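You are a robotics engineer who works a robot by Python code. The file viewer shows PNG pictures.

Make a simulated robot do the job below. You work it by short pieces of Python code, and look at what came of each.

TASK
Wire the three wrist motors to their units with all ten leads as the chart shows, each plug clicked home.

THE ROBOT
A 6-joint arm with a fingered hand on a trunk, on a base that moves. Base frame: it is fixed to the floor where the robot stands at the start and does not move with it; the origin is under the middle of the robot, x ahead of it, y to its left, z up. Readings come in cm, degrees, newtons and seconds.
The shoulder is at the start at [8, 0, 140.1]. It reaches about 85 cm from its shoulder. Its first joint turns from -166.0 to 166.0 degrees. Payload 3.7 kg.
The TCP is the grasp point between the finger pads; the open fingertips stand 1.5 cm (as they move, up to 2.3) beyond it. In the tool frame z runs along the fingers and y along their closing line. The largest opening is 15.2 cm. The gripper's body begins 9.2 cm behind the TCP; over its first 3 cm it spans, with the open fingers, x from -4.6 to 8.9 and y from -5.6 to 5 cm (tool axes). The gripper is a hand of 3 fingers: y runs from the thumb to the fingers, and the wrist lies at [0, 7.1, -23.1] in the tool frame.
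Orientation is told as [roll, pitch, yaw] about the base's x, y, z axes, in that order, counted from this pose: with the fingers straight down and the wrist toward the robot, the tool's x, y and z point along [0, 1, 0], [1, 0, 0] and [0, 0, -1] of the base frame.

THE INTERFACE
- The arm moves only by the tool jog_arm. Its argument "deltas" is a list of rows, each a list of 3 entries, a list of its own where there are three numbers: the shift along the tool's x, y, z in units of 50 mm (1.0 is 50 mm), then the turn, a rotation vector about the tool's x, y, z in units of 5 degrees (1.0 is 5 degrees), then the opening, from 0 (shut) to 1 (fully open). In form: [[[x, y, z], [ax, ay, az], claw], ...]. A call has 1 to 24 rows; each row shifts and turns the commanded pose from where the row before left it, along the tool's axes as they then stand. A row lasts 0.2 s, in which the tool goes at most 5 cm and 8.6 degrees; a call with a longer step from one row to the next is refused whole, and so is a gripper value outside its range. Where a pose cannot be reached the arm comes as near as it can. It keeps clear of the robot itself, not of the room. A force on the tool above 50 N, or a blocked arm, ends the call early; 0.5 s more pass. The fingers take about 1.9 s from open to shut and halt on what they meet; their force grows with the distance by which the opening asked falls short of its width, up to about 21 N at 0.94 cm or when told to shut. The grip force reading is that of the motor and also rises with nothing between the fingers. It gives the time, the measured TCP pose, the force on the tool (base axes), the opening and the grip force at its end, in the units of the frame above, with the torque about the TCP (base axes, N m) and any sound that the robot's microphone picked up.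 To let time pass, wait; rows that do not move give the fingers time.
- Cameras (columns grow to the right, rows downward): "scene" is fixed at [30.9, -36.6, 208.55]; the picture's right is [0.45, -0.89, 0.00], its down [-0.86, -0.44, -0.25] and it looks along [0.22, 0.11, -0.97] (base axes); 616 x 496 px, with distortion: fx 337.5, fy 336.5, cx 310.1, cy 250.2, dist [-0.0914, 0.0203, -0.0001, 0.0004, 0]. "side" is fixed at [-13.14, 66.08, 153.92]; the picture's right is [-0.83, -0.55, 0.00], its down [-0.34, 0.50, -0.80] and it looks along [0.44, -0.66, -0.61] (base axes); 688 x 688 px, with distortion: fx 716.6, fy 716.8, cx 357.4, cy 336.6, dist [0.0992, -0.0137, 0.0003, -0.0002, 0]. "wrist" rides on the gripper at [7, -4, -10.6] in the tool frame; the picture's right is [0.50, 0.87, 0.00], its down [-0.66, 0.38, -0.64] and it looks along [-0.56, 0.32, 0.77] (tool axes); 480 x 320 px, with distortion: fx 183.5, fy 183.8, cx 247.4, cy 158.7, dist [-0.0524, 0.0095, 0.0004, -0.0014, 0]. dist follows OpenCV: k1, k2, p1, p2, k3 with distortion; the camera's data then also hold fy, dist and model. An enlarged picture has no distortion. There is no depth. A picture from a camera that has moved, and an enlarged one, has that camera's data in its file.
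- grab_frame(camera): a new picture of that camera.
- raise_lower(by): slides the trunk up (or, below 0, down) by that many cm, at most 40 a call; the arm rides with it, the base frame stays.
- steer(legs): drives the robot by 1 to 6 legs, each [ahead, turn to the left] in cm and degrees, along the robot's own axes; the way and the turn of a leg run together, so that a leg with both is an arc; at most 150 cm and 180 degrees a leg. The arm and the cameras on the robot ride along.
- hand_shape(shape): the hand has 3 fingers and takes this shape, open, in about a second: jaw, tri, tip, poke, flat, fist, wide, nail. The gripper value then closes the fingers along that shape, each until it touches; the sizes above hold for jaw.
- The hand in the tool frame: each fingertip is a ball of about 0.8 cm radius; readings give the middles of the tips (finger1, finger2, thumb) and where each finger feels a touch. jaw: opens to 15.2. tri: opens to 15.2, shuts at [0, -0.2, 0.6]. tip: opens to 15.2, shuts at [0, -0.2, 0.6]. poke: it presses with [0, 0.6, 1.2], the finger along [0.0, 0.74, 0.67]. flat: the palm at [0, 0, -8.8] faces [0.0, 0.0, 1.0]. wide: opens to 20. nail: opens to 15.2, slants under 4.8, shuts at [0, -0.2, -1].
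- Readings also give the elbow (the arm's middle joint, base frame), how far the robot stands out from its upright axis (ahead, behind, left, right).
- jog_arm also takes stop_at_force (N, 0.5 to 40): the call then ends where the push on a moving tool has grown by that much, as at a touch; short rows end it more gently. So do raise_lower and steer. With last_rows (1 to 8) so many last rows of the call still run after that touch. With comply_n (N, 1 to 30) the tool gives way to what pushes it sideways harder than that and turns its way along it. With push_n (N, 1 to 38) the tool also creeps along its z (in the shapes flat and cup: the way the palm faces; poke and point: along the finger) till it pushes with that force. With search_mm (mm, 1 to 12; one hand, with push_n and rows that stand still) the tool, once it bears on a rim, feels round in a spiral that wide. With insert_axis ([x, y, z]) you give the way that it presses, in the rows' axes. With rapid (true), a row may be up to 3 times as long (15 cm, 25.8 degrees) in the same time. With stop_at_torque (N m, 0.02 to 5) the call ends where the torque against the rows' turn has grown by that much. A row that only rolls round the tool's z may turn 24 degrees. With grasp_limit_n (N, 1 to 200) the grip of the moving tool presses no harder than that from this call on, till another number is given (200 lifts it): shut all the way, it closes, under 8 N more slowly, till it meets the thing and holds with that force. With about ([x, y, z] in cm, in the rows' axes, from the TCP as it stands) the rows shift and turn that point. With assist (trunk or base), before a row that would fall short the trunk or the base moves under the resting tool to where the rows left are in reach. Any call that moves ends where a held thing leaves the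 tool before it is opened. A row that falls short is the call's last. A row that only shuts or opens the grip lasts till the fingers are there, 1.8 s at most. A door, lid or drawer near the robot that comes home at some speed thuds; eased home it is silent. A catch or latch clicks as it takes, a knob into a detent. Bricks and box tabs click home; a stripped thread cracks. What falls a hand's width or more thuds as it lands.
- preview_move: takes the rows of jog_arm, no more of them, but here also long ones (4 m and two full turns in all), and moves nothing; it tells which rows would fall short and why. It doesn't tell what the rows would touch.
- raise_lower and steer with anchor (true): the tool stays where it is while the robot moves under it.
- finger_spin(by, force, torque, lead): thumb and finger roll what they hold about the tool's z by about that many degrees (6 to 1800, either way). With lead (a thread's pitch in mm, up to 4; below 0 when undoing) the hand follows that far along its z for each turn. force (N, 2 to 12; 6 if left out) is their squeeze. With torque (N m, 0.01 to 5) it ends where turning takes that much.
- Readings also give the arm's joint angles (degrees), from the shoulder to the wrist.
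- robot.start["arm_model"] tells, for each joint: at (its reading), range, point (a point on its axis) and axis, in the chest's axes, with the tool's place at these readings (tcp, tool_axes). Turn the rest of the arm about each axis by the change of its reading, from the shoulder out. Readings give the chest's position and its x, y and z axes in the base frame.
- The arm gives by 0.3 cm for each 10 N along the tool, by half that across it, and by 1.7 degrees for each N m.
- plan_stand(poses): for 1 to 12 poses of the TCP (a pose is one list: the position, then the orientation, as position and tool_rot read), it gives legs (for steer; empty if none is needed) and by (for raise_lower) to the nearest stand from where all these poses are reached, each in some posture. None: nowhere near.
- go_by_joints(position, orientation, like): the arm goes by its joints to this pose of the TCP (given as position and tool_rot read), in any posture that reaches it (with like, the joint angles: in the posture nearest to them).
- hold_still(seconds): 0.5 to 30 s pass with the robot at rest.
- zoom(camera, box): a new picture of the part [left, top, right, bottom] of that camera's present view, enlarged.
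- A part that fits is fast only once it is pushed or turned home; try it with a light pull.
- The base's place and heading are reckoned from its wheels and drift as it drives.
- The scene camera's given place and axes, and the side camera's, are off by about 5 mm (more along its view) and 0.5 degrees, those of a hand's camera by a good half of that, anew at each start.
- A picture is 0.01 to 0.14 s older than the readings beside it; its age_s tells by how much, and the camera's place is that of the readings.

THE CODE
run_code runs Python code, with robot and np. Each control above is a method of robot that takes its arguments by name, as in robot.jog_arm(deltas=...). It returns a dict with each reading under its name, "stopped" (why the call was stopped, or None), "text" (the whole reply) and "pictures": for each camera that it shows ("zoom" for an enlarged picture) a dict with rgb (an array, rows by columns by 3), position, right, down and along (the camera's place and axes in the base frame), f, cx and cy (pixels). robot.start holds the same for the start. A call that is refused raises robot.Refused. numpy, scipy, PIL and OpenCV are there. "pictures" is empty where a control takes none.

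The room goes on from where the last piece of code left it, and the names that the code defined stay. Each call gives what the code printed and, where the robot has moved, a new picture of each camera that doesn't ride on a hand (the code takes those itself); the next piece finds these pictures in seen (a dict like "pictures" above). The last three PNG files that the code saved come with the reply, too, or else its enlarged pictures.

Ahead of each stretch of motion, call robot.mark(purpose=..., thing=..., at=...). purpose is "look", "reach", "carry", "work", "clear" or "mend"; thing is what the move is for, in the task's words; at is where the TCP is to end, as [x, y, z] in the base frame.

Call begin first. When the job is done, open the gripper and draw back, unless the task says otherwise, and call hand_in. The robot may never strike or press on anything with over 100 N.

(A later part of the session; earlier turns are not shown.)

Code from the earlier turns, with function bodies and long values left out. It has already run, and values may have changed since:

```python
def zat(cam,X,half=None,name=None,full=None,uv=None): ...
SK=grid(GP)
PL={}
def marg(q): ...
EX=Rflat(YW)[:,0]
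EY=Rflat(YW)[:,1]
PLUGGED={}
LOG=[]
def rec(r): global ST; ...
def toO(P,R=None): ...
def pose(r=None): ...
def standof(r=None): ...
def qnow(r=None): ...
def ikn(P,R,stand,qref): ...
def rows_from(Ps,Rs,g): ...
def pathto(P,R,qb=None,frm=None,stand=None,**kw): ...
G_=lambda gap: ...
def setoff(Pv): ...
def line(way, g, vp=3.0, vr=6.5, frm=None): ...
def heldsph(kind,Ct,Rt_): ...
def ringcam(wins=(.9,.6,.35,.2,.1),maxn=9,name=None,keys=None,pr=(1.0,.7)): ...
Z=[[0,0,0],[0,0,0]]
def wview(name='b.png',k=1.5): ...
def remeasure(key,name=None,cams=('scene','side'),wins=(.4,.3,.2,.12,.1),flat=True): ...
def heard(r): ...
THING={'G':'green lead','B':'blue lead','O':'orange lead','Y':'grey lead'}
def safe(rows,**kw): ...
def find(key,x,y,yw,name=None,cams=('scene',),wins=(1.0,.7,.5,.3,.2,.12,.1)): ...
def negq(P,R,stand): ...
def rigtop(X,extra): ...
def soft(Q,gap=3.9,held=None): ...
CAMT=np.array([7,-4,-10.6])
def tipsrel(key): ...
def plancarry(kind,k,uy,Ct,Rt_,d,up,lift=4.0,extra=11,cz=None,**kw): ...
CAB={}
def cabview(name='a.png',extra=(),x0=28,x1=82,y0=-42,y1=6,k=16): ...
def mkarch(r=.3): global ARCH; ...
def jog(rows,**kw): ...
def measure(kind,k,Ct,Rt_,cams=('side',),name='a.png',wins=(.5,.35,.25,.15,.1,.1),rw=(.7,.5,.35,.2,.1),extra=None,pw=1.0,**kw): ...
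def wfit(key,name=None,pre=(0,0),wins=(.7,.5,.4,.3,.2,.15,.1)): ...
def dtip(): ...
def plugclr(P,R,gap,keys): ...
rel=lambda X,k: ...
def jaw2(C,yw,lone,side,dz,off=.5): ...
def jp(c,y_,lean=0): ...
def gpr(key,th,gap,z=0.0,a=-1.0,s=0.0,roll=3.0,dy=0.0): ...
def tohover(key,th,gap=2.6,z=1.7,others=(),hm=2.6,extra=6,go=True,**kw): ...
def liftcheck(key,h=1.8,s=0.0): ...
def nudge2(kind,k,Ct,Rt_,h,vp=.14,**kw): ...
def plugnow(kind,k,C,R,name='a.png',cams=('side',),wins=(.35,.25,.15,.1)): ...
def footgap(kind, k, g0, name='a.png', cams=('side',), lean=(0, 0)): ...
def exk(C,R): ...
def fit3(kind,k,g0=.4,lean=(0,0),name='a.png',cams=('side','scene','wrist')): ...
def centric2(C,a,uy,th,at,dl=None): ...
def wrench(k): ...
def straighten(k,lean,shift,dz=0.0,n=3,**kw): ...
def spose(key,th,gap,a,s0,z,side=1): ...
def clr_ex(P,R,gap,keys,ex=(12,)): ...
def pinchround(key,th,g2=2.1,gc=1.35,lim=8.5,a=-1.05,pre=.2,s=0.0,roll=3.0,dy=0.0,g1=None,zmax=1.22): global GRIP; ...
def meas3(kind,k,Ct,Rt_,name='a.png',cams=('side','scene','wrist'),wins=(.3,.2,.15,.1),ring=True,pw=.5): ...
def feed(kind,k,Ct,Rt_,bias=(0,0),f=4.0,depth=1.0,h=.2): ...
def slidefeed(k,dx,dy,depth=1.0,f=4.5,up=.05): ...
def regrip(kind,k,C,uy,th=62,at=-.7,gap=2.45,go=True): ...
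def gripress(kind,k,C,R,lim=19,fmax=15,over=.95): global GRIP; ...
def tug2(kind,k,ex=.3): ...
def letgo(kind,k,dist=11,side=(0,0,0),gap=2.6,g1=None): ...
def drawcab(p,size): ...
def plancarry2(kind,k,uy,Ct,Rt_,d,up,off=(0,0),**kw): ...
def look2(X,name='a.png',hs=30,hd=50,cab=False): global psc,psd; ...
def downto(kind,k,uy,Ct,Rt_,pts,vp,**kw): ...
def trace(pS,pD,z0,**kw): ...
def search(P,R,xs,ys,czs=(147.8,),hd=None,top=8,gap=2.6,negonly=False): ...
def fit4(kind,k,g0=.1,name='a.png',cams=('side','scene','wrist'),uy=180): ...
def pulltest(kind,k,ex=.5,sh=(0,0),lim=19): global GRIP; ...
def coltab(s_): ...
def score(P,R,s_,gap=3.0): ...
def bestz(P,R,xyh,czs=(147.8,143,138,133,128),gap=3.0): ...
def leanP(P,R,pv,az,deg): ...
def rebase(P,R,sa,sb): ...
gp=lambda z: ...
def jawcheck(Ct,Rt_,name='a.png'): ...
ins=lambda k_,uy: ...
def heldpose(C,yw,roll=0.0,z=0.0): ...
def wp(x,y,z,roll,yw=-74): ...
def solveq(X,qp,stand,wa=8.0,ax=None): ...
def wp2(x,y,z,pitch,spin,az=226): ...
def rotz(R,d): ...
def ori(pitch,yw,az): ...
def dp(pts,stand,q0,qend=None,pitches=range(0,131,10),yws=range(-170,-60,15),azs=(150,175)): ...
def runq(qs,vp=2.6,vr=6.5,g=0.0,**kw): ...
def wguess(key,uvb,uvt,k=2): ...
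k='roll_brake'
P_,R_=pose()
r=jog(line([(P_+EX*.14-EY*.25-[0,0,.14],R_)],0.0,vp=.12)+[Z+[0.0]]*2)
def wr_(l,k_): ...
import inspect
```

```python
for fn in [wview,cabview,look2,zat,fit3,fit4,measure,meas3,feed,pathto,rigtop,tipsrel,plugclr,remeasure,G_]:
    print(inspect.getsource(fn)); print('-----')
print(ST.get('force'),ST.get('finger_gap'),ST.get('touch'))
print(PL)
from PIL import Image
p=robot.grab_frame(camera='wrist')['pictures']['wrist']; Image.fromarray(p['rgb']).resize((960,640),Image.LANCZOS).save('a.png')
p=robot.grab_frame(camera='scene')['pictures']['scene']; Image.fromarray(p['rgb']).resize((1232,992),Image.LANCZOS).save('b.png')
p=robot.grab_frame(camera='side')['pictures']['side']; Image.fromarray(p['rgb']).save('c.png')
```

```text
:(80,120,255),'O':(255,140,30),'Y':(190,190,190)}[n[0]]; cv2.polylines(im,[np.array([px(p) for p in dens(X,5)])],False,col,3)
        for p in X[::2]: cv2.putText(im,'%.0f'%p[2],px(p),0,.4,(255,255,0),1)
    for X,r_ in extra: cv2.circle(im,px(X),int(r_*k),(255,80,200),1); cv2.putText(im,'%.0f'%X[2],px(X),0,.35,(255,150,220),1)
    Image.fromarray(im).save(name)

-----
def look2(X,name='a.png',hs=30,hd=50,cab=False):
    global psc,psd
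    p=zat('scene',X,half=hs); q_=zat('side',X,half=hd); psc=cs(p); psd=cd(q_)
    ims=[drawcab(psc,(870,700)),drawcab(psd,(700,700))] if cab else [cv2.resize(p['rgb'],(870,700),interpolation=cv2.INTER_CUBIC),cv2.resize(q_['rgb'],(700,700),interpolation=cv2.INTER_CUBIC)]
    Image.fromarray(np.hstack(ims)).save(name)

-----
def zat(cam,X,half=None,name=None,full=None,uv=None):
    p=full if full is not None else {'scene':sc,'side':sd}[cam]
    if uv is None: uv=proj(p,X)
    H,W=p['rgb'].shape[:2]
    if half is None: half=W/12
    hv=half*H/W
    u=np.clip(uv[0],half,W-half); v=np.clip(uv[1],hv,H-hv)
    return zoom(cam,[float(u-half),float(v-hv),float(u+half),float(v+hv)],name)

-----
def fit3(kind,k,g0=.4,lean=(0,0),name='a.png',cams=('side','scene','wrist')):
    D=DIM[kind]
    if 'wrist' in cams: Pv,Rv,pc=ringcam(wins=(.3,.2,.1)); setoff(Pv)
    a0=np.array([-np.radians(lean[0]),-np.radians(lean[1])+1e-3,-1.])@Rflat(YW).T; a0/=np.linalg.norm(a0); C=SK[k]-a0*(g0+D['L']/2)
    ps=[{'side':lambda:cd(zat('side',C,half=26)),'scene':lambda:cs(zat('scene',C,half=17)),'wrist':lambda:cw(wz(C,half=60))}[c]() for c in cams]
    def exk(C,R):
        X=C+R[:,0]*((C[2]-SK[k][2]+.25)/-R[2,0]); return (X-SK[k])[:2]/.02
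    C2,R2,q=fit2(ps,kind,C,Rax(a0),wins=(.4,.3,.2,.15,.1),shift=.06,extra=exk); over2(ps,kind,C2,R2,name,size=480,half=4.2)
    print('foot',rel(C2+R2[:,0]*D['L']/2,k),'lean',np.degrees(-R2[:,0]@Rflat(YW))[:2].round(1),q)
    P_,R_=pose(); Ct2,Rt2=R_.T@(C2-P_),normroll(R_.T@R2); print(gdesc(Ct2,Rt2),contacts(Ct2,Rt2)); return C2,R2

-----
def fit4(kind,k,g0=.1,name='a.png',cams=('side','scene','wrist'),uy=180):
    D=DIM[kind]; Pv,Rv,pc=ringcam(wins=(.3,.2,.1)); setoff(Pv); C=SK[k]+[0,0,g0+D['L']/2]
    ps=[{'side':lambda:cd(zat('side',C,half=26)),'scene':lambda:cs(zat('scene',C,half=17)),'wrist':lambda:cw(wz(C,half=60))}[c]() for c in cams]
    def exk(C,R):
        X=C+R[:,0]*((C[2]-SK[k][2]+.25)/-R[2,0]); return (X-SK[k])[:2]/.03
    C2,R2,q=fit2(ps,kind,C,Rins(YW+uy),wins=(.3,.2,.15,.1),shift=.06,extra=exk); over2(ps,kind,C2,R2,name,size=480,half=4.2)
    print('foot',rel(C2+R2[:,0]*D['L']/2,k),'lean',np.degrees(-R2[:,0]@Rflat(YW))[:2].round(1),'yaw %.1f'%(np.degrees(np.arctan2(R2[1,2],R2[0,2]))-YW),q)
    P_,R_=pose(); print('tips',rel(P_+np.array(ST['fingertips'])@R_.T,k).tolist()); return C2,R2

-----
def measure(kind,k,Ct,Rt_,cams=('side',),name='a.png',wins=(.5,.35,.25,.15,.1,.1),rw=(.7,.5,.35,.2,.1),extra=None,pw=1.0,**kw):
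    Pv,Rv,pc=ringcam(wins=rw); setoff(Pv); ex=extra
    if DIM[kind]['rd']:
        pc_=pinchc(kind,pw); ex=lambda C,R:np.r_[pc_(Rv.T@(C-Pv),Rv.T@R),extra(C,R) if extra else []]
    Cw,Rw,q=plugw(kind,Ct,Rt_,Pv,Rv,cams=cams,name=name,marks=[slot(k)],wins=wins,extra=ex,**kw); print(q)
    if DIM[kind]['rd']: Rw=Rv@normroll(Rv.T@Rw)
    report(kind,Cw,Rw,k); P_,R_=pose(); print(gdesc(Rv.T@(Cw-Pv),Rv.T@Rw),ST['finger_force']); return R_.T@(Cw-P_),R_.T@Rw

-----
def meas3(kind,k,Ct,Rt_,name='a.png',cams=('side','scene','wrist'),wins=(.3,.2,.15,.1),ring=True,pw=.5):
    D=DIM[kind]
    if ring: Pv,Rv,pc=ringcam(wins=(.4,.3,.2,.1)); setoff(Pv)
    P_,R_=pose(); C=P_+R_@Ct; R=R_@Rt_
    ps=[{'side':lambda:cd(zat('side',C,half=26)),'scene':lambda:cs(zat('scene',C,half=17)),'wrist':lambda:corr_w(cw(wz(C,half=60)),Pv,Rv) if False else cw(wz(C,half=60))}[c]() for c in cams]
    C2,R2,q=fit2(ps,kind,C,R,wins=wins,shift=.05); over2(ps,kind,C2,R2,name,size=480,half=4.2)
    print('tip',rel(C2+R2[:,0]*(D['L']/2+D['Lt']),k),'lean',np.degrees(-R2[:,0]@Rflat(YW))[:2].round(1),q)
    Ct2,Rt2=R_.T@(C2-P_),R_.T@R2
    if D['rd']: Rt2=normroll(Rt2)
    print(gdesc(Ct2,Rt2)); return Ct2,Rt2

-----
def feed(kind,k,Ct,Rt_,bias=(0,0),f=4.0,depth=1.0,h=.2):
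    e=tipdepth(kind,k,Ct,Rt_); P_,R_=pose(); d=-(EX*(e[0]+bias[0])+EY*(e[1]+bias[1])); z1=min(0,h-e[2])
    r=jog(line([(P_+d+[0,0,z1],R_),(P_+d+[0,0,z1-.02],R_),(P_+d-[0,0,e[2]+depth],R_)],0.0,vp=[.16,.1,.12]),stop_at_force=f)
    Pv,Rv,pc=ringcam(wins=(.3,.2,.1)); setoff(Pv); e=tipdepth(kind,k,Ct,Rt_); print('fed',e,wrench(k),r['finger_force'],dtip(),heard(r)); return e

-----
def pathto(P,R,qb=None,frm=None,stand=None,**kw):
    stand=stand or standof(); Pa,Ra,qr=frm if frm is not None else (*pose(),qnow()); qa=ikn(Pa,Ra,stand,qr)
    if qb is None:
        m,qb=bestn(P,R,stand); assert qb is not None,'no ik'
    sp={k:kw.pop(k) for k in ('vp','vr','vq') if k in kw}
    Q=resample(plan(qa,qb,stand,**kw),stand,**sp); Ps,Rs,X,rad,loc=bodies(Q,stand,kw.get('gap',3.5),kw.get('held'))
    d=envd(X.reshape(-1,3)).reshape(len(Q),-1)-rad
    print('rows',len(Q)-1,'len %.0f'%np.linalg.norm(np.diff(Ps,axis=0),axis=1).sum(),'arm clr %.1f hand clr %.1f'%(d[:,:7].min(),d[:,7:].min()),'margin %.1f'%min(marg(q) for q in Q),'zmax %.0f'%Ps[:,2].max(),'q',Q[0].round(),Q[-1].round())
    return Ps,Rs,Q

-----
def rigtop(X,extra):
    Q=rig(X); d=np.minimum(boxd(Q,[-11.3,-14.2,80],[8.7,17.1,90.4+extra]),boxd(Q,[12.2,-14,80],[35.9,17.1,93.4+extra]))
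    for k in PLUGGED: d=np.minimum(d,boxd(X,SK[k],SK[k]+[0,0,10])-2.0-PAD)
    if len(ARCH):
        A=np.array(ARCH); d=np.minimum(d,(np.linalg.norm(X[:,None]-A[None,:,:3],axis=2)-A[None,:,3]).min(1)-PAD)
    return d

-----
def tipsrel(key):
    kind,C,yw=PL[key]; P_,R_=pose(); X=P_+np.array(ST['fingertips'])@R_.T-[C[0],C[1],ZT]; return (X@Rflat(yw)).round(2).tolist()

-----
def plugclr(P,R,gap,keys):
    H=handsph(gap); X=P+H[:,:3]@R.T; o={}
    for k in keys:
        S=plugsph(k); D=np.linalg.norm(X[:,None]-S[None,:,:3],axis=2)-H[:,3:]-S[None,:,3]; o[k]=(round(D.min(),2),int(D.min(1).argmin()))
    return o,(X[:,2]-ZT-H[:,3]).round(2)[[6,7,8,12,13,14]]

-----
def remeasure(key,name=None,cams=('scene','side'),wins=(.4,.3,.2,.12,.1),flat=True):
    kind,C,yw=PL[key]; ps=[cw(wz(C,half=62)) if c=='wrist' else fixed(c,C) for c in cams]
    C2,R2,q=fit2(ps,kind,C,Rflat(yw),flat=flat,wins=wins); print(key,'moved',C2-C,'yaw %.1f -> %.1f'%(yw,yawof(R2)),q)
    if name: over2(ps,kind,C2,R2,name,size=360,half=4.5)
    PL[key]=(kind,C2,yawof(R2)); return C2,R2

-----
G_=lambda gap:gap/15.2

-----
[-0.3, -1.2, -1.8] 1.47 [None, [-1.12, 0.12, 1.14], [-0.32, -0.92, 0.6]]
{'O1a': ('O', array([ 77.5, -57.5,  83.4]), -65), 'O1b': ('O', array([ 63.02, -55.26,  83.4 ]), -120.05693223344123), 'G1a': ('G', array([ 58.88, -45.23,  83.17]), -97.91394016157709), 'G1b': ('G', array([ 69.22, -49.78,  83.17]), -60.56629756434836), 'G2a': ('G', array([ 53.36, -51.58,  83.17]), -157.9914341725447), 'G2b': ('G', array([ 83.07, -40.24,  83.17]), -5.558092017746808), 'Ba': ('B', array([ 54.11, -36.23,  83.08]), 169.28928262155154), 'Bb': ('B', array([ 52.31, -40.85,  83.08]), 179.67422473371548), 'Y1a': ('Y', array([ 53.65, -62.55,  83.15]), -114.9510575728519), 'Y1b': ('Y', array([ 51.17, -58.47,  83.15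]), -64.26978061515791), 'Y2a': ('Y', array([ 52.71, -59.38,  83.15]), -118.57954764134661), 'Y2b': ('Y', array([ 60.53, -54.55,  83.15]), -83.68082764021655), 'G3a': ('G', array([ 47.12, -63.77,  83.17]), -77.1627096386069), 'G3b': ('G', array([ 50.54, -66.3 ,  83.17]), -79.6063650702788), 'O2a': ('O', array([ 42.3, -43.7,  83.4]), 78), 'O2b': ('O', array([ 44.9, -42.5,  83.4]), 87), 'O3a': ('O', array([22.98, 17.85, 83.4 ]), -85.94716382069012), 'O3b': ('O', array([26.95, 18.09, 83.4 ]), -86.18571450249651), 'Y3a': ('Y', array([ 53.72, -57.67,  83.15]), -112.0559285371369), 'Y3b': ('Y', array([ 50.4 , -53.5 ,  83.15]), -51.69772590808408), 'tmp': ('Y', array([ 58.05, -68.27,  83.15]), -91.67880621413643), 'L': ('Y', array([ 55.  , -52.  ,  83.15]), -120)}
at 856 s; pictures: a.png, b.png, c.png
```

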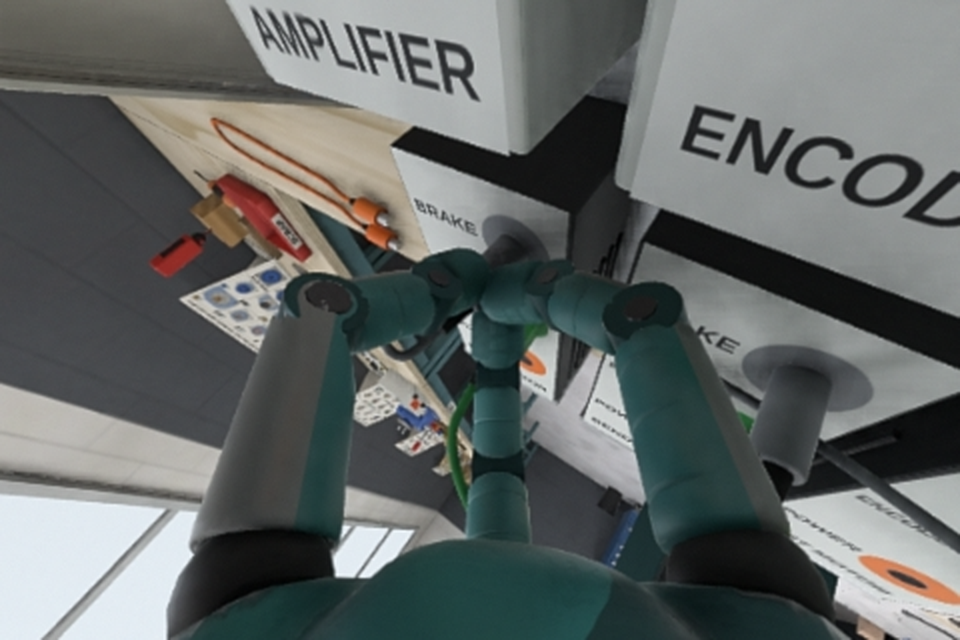

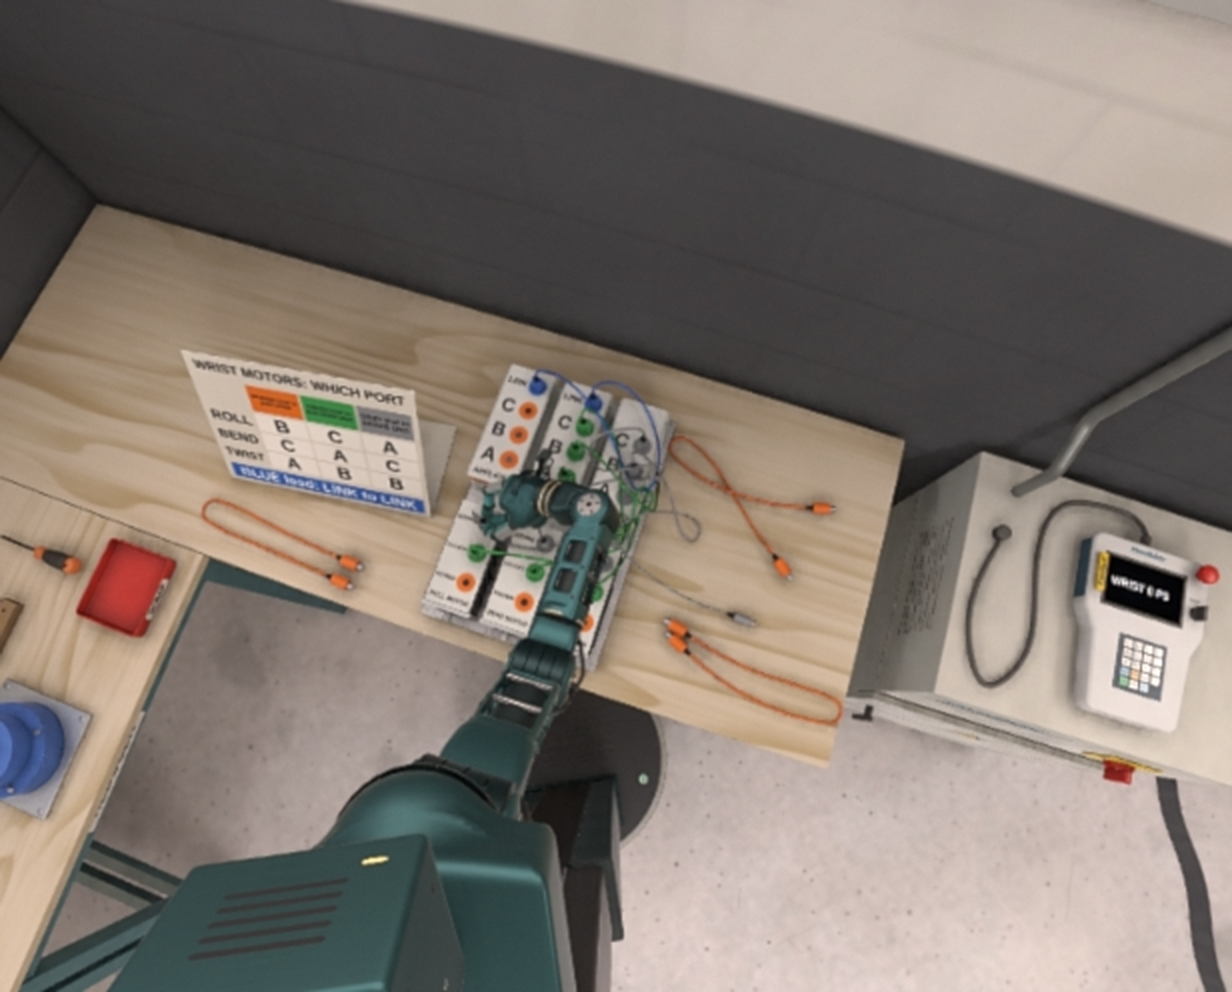

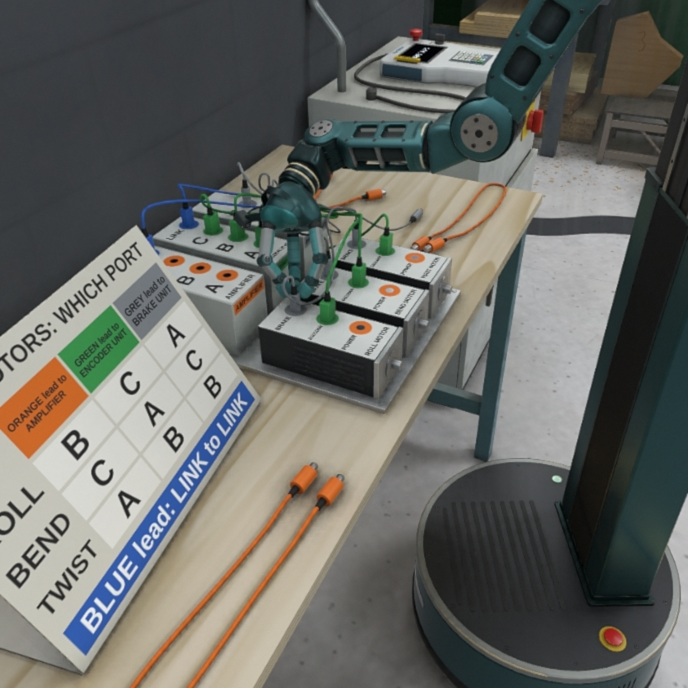

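```python
look2(SK['roll_brake']+[0,-2,5],'a.png',hs=32,hd=58)
p=zat('side',SK['roll_brake']+[0,0,4],half=36); Image.fromarray(p['rgb']).resize((800,800),Image.LANCZOS).save('b.png')
P_,R_=pose(); print(rel(P_+np.array(ST['fingertips'])@R_.T,'roll_brake'), SK['roll_brake'], SK['bend_brake'])
print({n:np.round(X).astype(int).tolist() for n,X in CAB.items()})
```

```text
[[ 0.69 -1.38  2.68]
 [-0.7  -1.03  2.97]
 [ 1.07 -0.11  2.94]] [44.51 -3.76 90.37] [ 46.12 -14.64  90.37]
{'G1': [[58, -13, 100], [58, -14, 101], [57, -16, 101], [55, -18, 100], [53, -19, 99], [51, -21, 99], [50, -23, 98], [51, -25, 97], [52, -26, 96], [53, -27, 96], [55, -27, 95], [58, -26, 95], [60, -25, 95], [61, -25, 95], [62, -26, 94], [62, -27, 94], [61, -28, 94], [59, -28, 94], [56, -27, 95], [54, -26, 95], [51, -25, 97], [48, -24, 98], [46, -22, 99], [44, -20, 100], [42, -18, 99], [41, -16, 97]], 'G3': [[63, -13, 99], [63, -14, 101], [62, -17, 100], [61, -21, 98], [60, -24, 96], [59, -26, 94], [59, -28, 93], [59, -29, 92], [60, -29, 92], [63, -29, 90], [66, -28, 89], [66, -28, 89], [64, -27, 89], [62, -28, 89], [60, -29, 90], [55, -30, 93], [53, -30, 96], [50, -30, 98], [46, -28, 99], [44, -27, 98]], 'G2': [[68, -11, 98], [68, -11, 100], [69, -11, 100], [70, -12, 99], [70, -12, 98], [70, -13, 97], [70, -14, 96], [69, -16, 95], [68, -17, 94], [67, -19, 94], [63, -20, 94], [58, -22, 94], [56, -24, 94], [54, -26, 94], [52, -27, 95], [50, -27, 95], [49, -25, 97], [46, -23, 97], [44, -20, 99], [43, -18, 100], [42, -15, 101], [40, -10, 99], [39, -6, 97], [39, -5, 96]], 'B': [[72, -4, 100], [72, -6, 100], [72, -8, 99], [72, -10, 99], [71, -12, 98], [70, -13, 97], [69, -15, 97], [68, -17, 96], [67, -18, 95], [65, -20, 95], [62, -23, 95], [61, -24, 94], [61, -26, 94], [63, -27, 94], [65, -27, 94], [68, -26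, 94], [71, -25, 94], [73, -23, 95], [75, -21, 95], [76, -19, 96]], 'Yq': [[64, -23, 98], [65, -23, 100], [66, -22, 101], [67, -23, 99], [67, -24, 96], [67, -26, 94], [66, -28, 92]], 'Yq0': [[48, -25, 95], [48, -25, 97], [50, -25, 99], [54, -25, 98], [58, -26, 97], [61, -28, 94]], 'Bb': [[73, -11, 98], [73, -11, 100], [74, -11, 101], [75, -12, 100], [76, -13, 99], [77, -14, 98], [77, -16, 97], [76, -18, 96], [76, -20, 96], [75, -21, 95]], 'Yp': [[69, -22, 99], [70, -22, 100], [69, -21, 102], [68, -20, 103], [67, -18, 103], [65, -17, 104], [64, -16, 103], [63, -16, 102], [61, -16, 101], [62, -19, 100], [64, -23, 100], [66, -26, 99], [66, -27, 97], [65, -25, 95], [62, -23, 96], [58, -20, 99], [55, -17, 99], [51, -14, 98], [48, -14, 98], [46, -14, 97]]}
at 856 s; pictures: a.png, b.png
```

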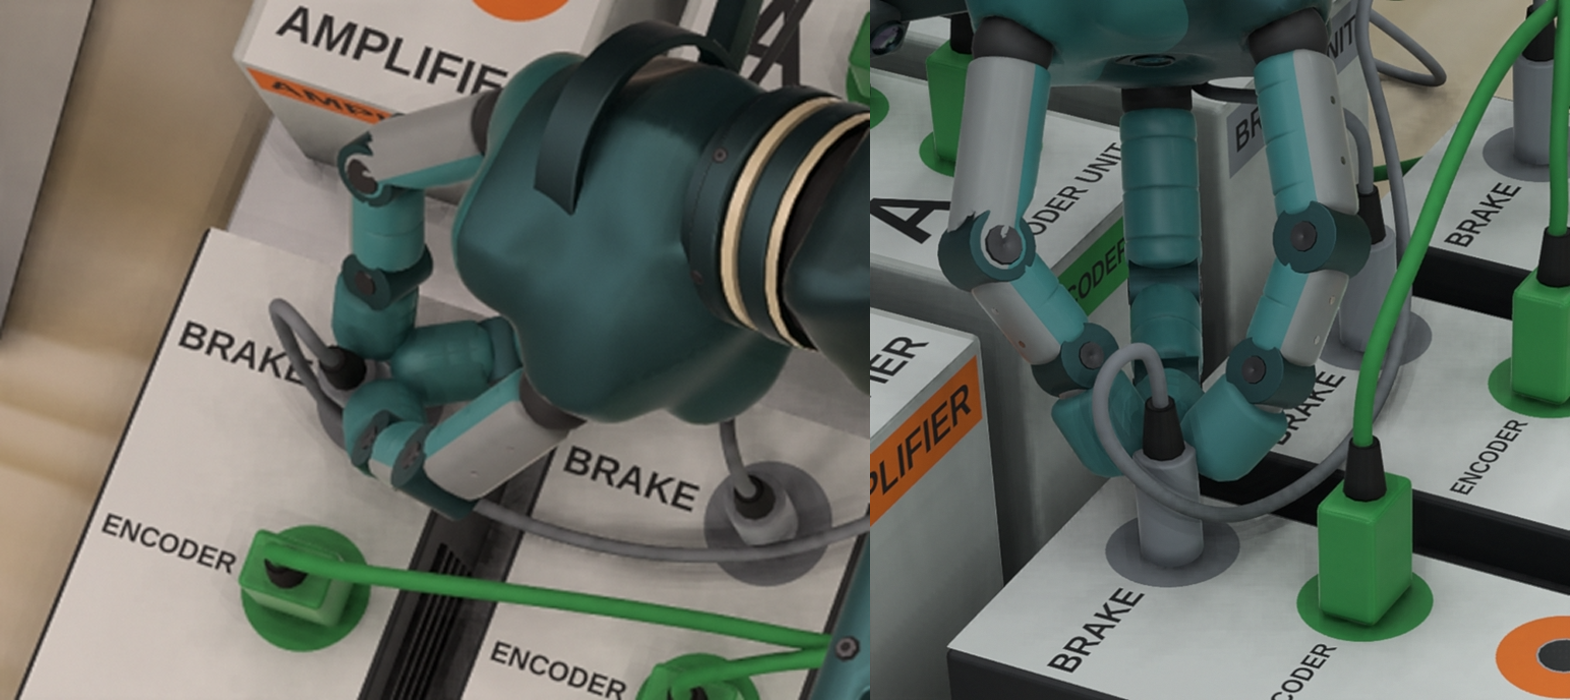

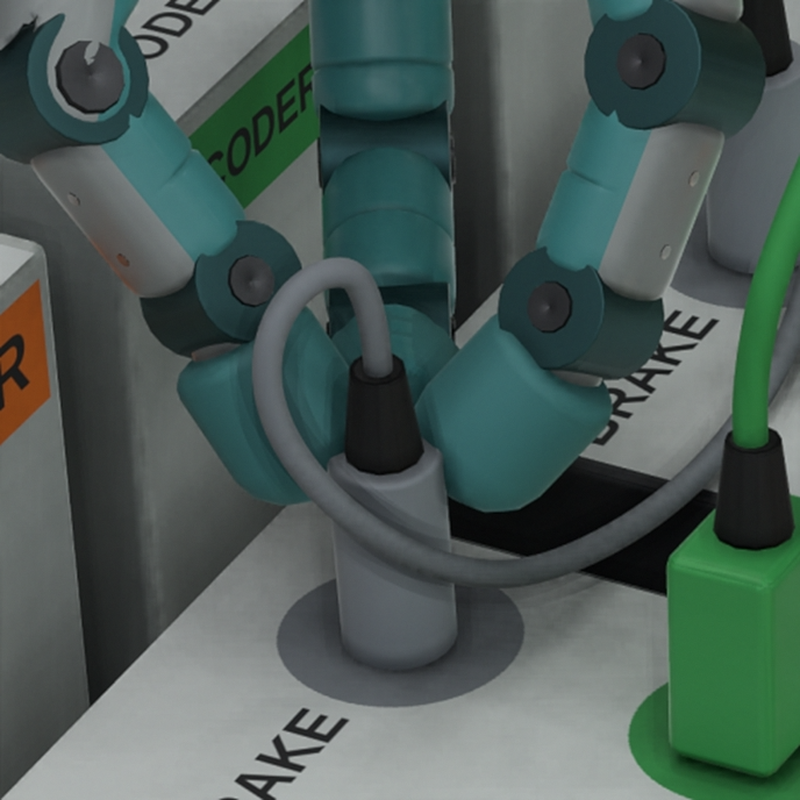

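```python
find('Y3a',50.8,-52.7,-85,'a.png')
print(PL['Y3a'], standof(), qnow().round(1))
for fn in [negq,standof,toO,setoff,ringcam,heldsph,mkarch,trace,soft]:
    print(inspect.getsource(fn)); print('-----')
look2(np.array([50,-42,86]),'b.png',hs=55,hd=80)
```

```text
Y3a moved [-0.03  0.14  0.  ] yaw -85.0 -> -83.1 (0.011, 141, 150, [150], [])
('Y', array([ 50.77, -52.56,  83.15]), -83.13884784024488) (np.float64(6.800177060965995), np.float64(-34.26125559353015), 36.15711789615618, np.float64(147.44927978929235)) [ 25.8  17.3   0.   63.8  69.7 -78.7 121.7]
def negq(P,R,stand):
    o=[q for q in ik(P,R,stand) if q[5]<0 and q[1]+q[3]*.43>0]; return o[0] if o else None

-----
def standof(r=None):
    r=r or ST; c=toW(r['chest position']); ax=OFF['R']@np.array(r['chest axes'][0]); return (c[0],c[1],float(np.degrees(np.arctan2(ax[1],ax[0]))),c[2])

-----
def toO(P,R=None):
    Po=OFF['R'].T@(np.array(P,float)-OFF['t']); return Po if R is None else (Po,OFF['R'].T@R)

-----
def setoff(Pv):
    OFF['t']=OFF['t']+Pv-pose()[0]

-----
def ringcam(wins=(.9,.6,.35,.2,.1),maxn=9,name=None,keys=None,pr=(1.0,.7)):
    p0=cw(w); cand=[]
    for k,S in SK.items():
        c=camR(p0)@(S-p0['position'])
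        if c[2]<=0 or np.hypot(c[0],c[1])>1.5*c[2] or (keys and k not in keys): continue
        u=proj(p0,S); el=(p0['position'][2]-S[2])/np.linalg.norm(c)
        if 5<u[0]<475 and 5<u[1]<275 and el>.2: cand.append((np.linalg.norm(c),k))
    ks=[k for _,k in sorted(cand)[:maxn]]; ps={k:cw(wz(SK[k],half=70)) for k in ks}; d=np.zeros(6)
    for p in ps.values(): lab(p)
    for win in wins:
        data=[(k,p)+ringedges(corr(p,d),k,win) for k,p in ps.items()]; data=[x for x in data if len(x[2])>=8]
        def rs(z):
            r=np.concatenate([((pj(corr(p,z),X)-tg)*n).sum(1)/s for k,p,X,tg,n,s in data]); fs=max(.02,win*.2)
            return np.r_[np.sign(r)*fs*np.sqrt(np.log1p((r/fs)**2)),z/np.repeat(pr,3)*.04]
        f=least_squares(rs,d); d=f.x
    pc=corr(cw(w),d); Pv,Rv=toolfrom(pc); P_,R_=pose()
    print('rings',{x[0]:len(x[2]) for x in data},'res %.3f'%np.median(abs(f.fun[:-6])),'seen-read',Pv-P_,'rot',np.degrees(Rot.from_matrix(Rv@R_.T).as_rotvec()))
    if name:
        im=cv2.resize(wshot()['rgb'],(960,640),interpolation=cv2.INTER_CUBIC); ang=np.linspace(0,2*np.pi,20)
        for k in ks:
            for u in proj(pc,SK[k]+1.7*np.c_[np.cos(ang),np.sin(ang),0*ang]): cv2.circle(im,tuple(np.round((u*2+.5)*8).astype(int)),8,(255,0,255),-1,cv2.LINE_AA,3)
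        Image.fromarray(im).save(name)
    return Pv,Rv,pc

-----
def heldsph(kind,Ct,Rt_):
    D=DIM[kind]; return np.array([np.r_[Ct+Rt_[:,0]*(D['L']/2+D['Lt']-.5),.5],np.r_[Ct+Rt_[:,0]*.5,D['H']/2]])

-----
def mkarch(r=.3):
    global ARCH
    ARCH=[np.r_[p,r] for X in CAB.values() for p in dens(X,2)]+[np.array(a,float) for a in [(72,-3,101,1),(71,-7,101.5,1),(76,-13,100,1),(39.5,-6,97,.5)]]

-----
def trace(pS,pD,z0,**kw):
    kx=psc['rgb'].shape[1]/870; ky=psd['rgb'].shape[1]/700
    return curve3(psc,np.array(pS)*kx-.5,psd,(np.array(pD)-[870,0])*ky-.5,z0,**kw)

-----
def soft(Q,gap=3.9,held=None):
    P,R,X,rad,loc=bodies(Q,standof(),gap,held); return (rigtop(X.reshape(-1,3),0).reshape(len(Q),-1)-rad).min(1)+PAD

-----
at 856 s; pictures: a.png, b.png
```

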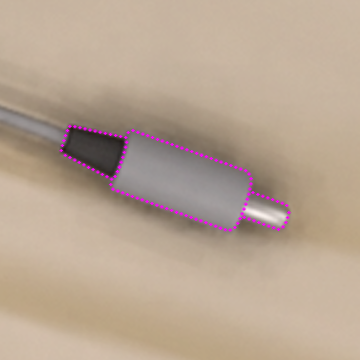

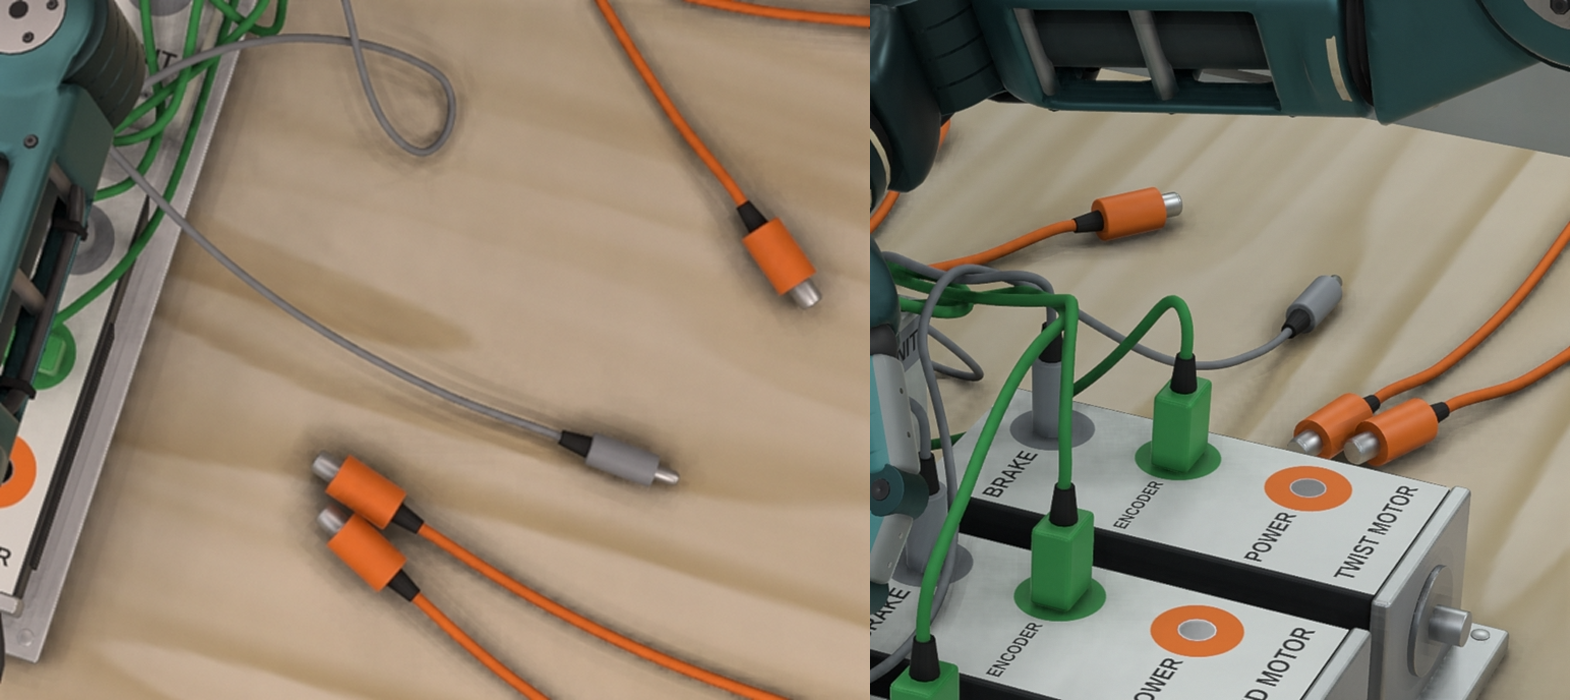

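```python
k='roll_brake'
P0_,R_=pose()
P1=P0_+[0,0,1.2]-R_[:,2]*.6; P2=P0_-R_[:,2]*4.5+[0,0,6.0]
print(P2, [ (P+R_@CAMT).round(1) for P in (P0_,P1,P2)])
q2=ikn(P2,R_,standof(),qnow()); print(q2.round(), marg(q2))
Pg,Rg=gpr('Y3a',49,2.6,1.9); qg=negq(Pg,Rg,standof()); print(qg.round(),marg(qg))
Pg2,Rg2=gpr('Y3a',48,2.25,-.2); qg2=negq(Pg2,Rg2,standof()); print(qg2.round(),marg(qg2))
print(plugclr(Pg2,Rg2,2.25,['O2a','O2b','O1b']))
PLUGGED['roll_brake']='Y'
Ps,Rs,Q=pathto(Pg,Rg,qb=qg,frm=(P2,R_,q2),gap=3.0,extra=8,hm=2.6)
print(np.c_[Ps,Ps+Rs@CAMT,Q,soft(Q,3)].round().astype(int))
```

```text
[ 47.11  -7.21 102.63] [array([56.9, -8.4, 98.7]), array([ 57.2,  -8.7, 100.3]), array([ 58.7, -10.7, 108.1])]
[ 30.  18.   0.  83.  68. -90. 139.] 25.365768672097047
[ 52.   3.   0.  74. -11. -33. 120.] 52.14749869959461
[ 53.   4.   0.  67. -11. -28. 120.] 51.31908966909144
({'O2a': (np.float64(2.31), 9), 'O2b': (np.float64(1.42), 9), 'O1b': (np.float64(8.96), 13)}, array([-0.28,  0.15,  1.17, -0.07,  0.52,  1.59]))
rows 16 len 52 arm clr 8.8 hand clr 1.7 margin 17.4 zmax 105 q [ 30.  18.   0.  83.  68. -90. 139.] [ 52.   3.   0.  74. -11. -33. 120.]
[[ 47  -7 103  59 -11 108  30  18   0  83  68 -90 139   2]
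 [ 48  -9 103  59 -12 109  31  19   0  86  66 -91 140   2]
 [ 50 -12 104  61 -15 111  34  19   0  90  61 -94 142   2]
 [ 51 -15 105  62 -18 112  36  19   0  95  56 -96 143   2]
 [ 52 -18 105  62 -21 113  38  19   0  98  51 -97 142   2]
 [ 53 -21 105  63 -24 114  40  19   0 101  45 -98 141   3]
 [ 54 -25 104  63 -27 114  42  18   0 103  40 -97 138   2]
 [ 55 -28 103  63 -30 113  43  17   0 104  34 -95 136   2]
 [ 55 -31 101  62 -33 112  44  15   0 104  28 -92 132   3]
 [ 55 -34  99  62 -35 110  45  12   0 103  22 -87 129   3]
 [ 54 -37  97  62 -37 109  45  10   0 100  16 -81 127   4]
 [ 54 -40  95  61 -38 106  46   8   0  97  11 -73 124   5]
 [ 54 -43  93  60 -40 104  46   6   0  94   5 -65 123   5]
 [ 53 -46  91  59 -42 102  47   5   0  89   0 -56 121   5]
 [ 52 -48  89  58 -44 100  49   3   0  83  -5 -46 121   5]
 [ 51 -51  87  57 -45  98  51   3   0  76 -10 -37 120   5]
 [ 51 -52  87  56 -46  97  52   3   0  74 -11 -33 120   5]]
at 856 s; pictures: none, as the robot has not moved
```

```python
robot.mark(purpose='clear',thing='grey lead (roll motor brake plug)',at=toO(P2).tolist())
P0_,R_=pose()
rows=[Z+[G_(1.6)]]+line([(P1,R_),(P2,R_)],[G_(2.0),G_(2.6)],vp=[.7,1.8]); GRIP=G_(2.6)
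r=jog(rows); print(r['force'],r.get('touch'),heard(r))
look2(SK['roll_brake']+[3,-6,5],'a.png',hs=40,hd=70)
```

```text
[0.0, -0.2, -1.0] None []
at 859 s; pictures: scene, side, a.png
```

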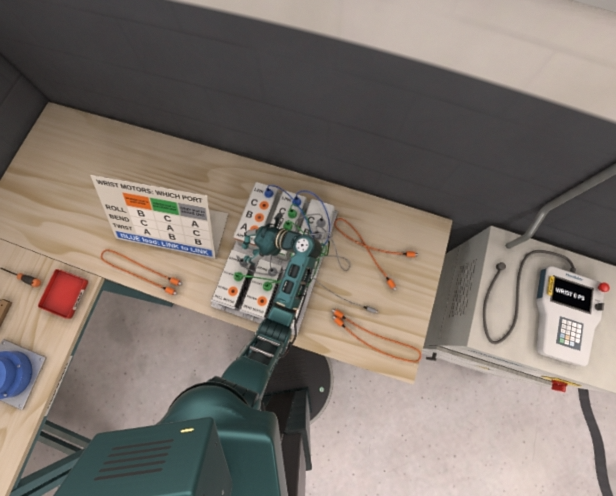

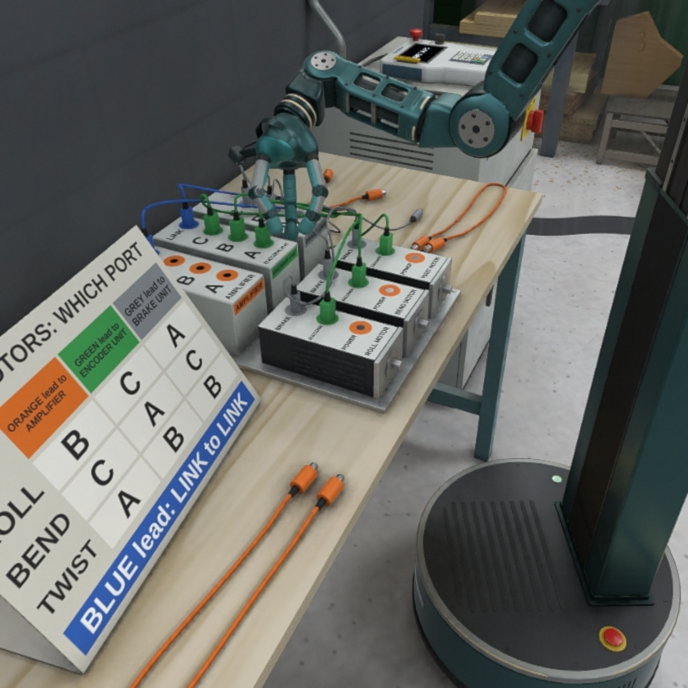

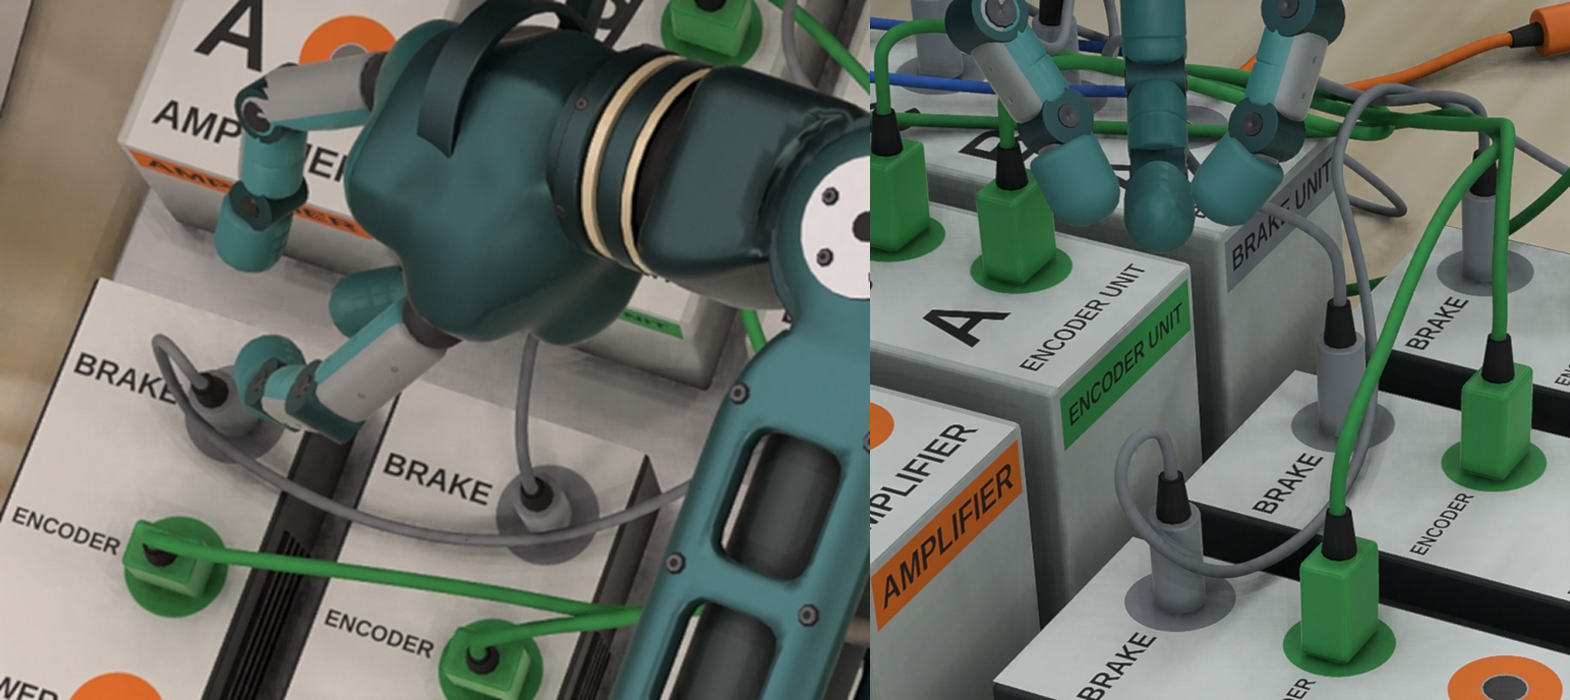

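```python
CAB['Y3']=np.array([[44.5,-3.8,96],[44.8,-2.2,97],[44,-3,94.5],[43.5,-8,93],[44,-14,95.5],[47,-19,99.5],[50,-22,101],[52,-26,100],[52,-30,96],[50.5,-36,89],[49.5,-42,85]],float); mkarch()
PL['Y3a']=('Y',PL['Y3a'][1]+[.7,0,0],PL['Y3a'][2])
PAD=2
out=tohover('Y3a',49,others=['O2a','O2b'],z=1.9,extra=9,go=False)
Ps,Rs,Q=out; print(np.c_[Ps,Ps+Rs@CAMT,soft(Q,3)].round(1)[::2])
```

```text
rows 23 len 62 arm clr 8.8 hand clr 1.7 margin 24.4 zmax 105 q [ 30.  18.   0.  83.  68. -89. 139.] [ 52.   4.   0.  72. -12. -33. 121.]
plug clr 1.23 soft -0.5
[[ 47.   -7.1 102.5  58.6 -10.7 108.    1.4]
 [ 49.3 -11.6 104.1  60.4 -16.6 109.6   1.7]
 [ 51.8 -18.  105.2  61.6 -25.  110.9   2.4]
 [ 53.4 -24.8 105.   61.6 -33.4 110.9   2.2]
 [ 53.9 -31.2 102.4  60.4 -40.8 108.9   3. ]
 [ 53.3 -34.6  96.7  58.5 -44.1 104.4   1.5]
 [ 52.8 -34.   89.9  57.8 -42.   99.3   1. ]
 [ 53.1 -35.3  86.8  57.9 -40.8  97.9   1.9]
 [ 51.2 -37.   88.3  56.4 -39.6 100.3   0.7]
 [ 50.  -41.4  88.8  55.5 -41.2 101.    1.3]
 [ 50.3 -46.1  88.6  55.9 -43.1 100.2   3. ]
 [ 51.2 -51.   86.9  56.9 -45.4  97.6   4.2]]
at 859 s; pictures: none, as the robot has not moved
```

```python
cst=lambda P,R:2*np.maximum(np.interp(P[:,1],[-52,-44,-34,-22,-12,-7],[85,94,103,105.5,104,102])-P[:,2],0)
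Ps,Rs,Q=tohover('Y3a',49,others=['O2a','O2b'],z=1.9,extra=8,go=False,cost=cst)
print(np.c_[Ps,Ps+Rs@CAMT,soft(Q,3)].round(1))
```

```text
rows 17 len 53 arm clr 8.8 hand clr 1.7 margin 15.0 zmax 105 q [ 30.  18.   0.  83.  68. -89. 139.] [ 52.   4.   0.  72. -12. -33. 121.]
plug clr 1.23 soft 1.4
[[ 47.   -7.1 102.5  58.6 -10.7 108.    1.4]
 [ 47.8  -8.5 103.2  59.2 -12.  109.2   2.2]
 [ 49.3 -11.4 104.3  60.2 -14.8 111.2   2.1]
 [ 50.5 -14.6 105.1  60.9 -17.7 112.8   2.1]
 [ 51.4 -17.7 105.4  61.2 -20.6 113.9   2.8]
 [ 52.2 -20.9 105.4  61.4 -23.4 114.7   3. ]
 [ 52.8 -24.1 105.3  61.5 -26.2 115.2   2.5]
 [ 53.4 -27.3 104.9  61.5 -28.9 115.3   2.2]
 [ 53.8 -30.5 104.2  61.4 -31.5 115.1   3.5]
 [ 54.  -33.7 102.9  61.3 -34.  114.1   4.4]
 [ 54.1 -36.6 101.   61.1 -36.2 112.3   5. ]
 [ 53.9 -39.2  98.7  60.8 -38.  110.1   6. ]
 [ 53.7 -41.8  96.4  60.4 -39.7 107.7   6.7]
 [ 53.3 -44.2  94.   59.9 -41.2 105.2   5.9]
 [ 52.8 -46.7  91.5  59.2 -42.7 102.5   5.3]
 [ 52.3 -49.   89.3  58.4 -44.1 100.    4.8]
 [ 51.6 -51.1  87.3  57.4 -45.4  97.7   4.3]
 [ 51.3 -51.8  86.6  57.1 -45.7  96.9   3.9]]
at 859 s; pictures: none, as the robot has not moved
```

```python
key='Y3a'
robot.mark(purpose='reach',thing=THING['Y'],at=toO(Ps[-1]-[0,0,2.1]).tolist())
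r=safe(rows_from(Ps,Rs,G_(2.6))); print(r['force']); wfit(key,'a.png',pre=(0,0),wins=(.9,.6,.45,.3,.2,.15,.1)); print(tipsrel(key))
look2(SK['brkA']+[-2,-2,2],'b.png',hs=32,hd=50)
```

```text
[-0.1, -0.1, 0.2]
Y3a moved [-0.35  0.05  0.  ] yaw -83.1 -> -83.2 (0.021, 86, 109, [109], [])
[[1.19, 0.2, 5.73], [-0.88, -1.61, 3.29], [-0.86, 2.11, 3.45]]
at 862 s; pictures: scene, side, a.png, b.png
```

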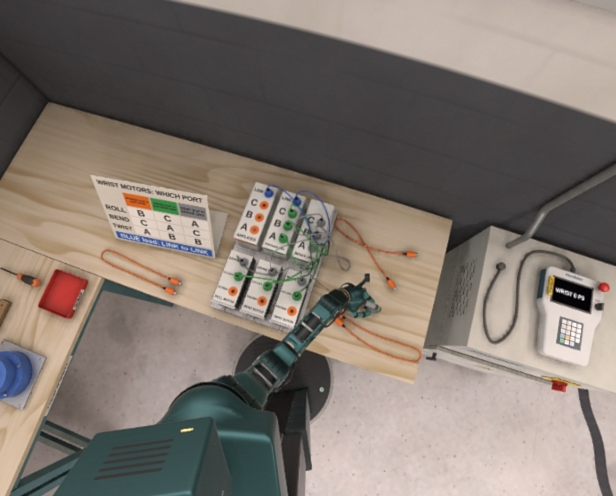

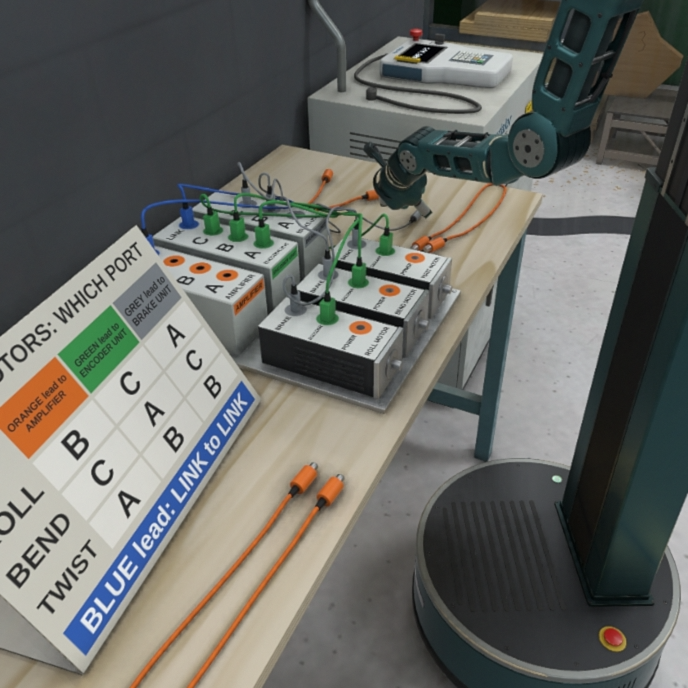

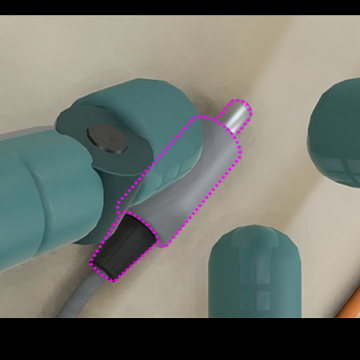

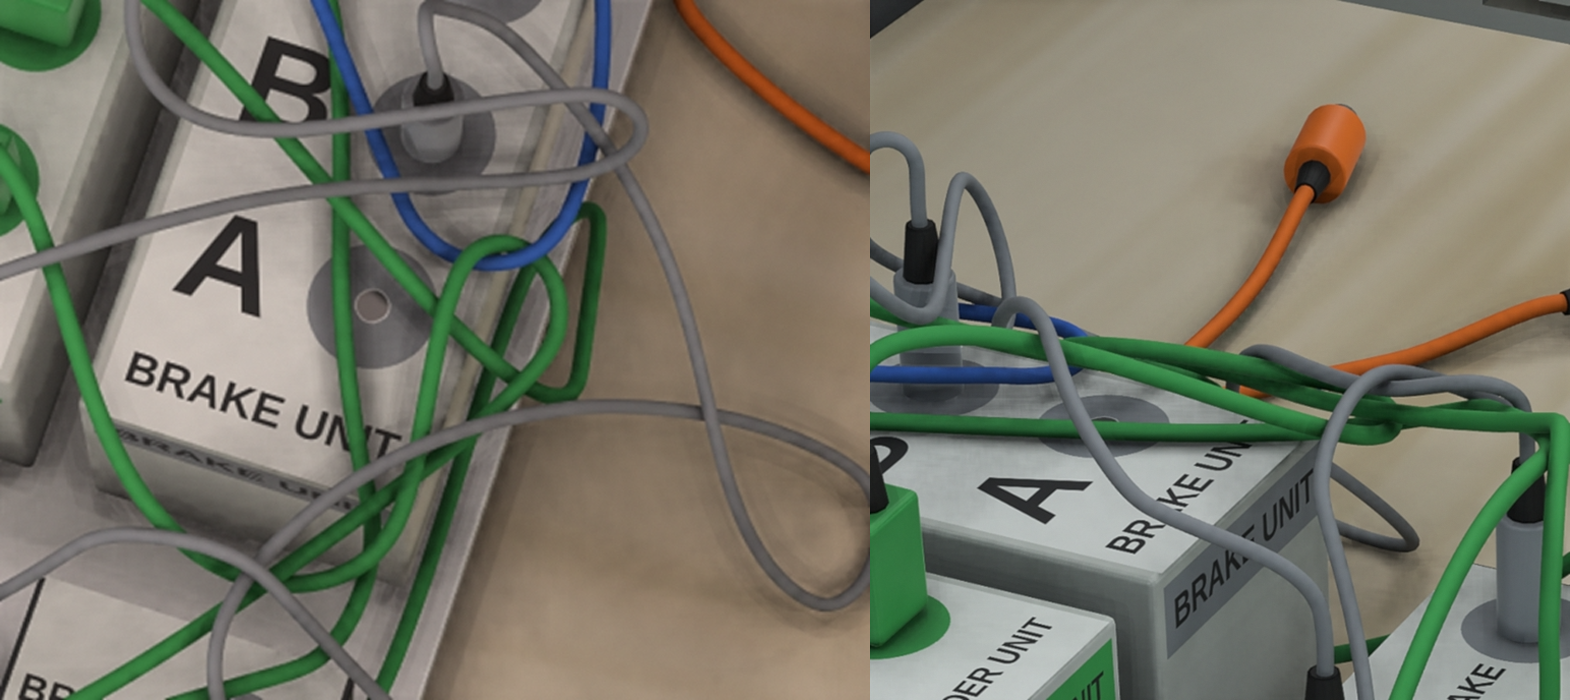

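```python
r=jog(line([gpr(key,48,2.25,.55,-1.05,0,3,1)],G_(2.25),vp=.5),stop_at_force=2.5); print(r['force'],r.get('touch'))
wfit(key,'a.png',wins=(.4,.3,.2,.15,.1)); print(tipsrel(key))
```

```text
[-0.1, -0.4, 1.0] None
Y3a moved [0.1  0.12 0.  ] yaw -83.2 -> -82.9 (0.017, 113, 120, [120], [])
[[0.91, -0.1, 3.57], [-1.0, -1.83, 1.35], [-1.08, 1.62, 1.57]]
at 864 s; pictures: scene, side, a.png
```

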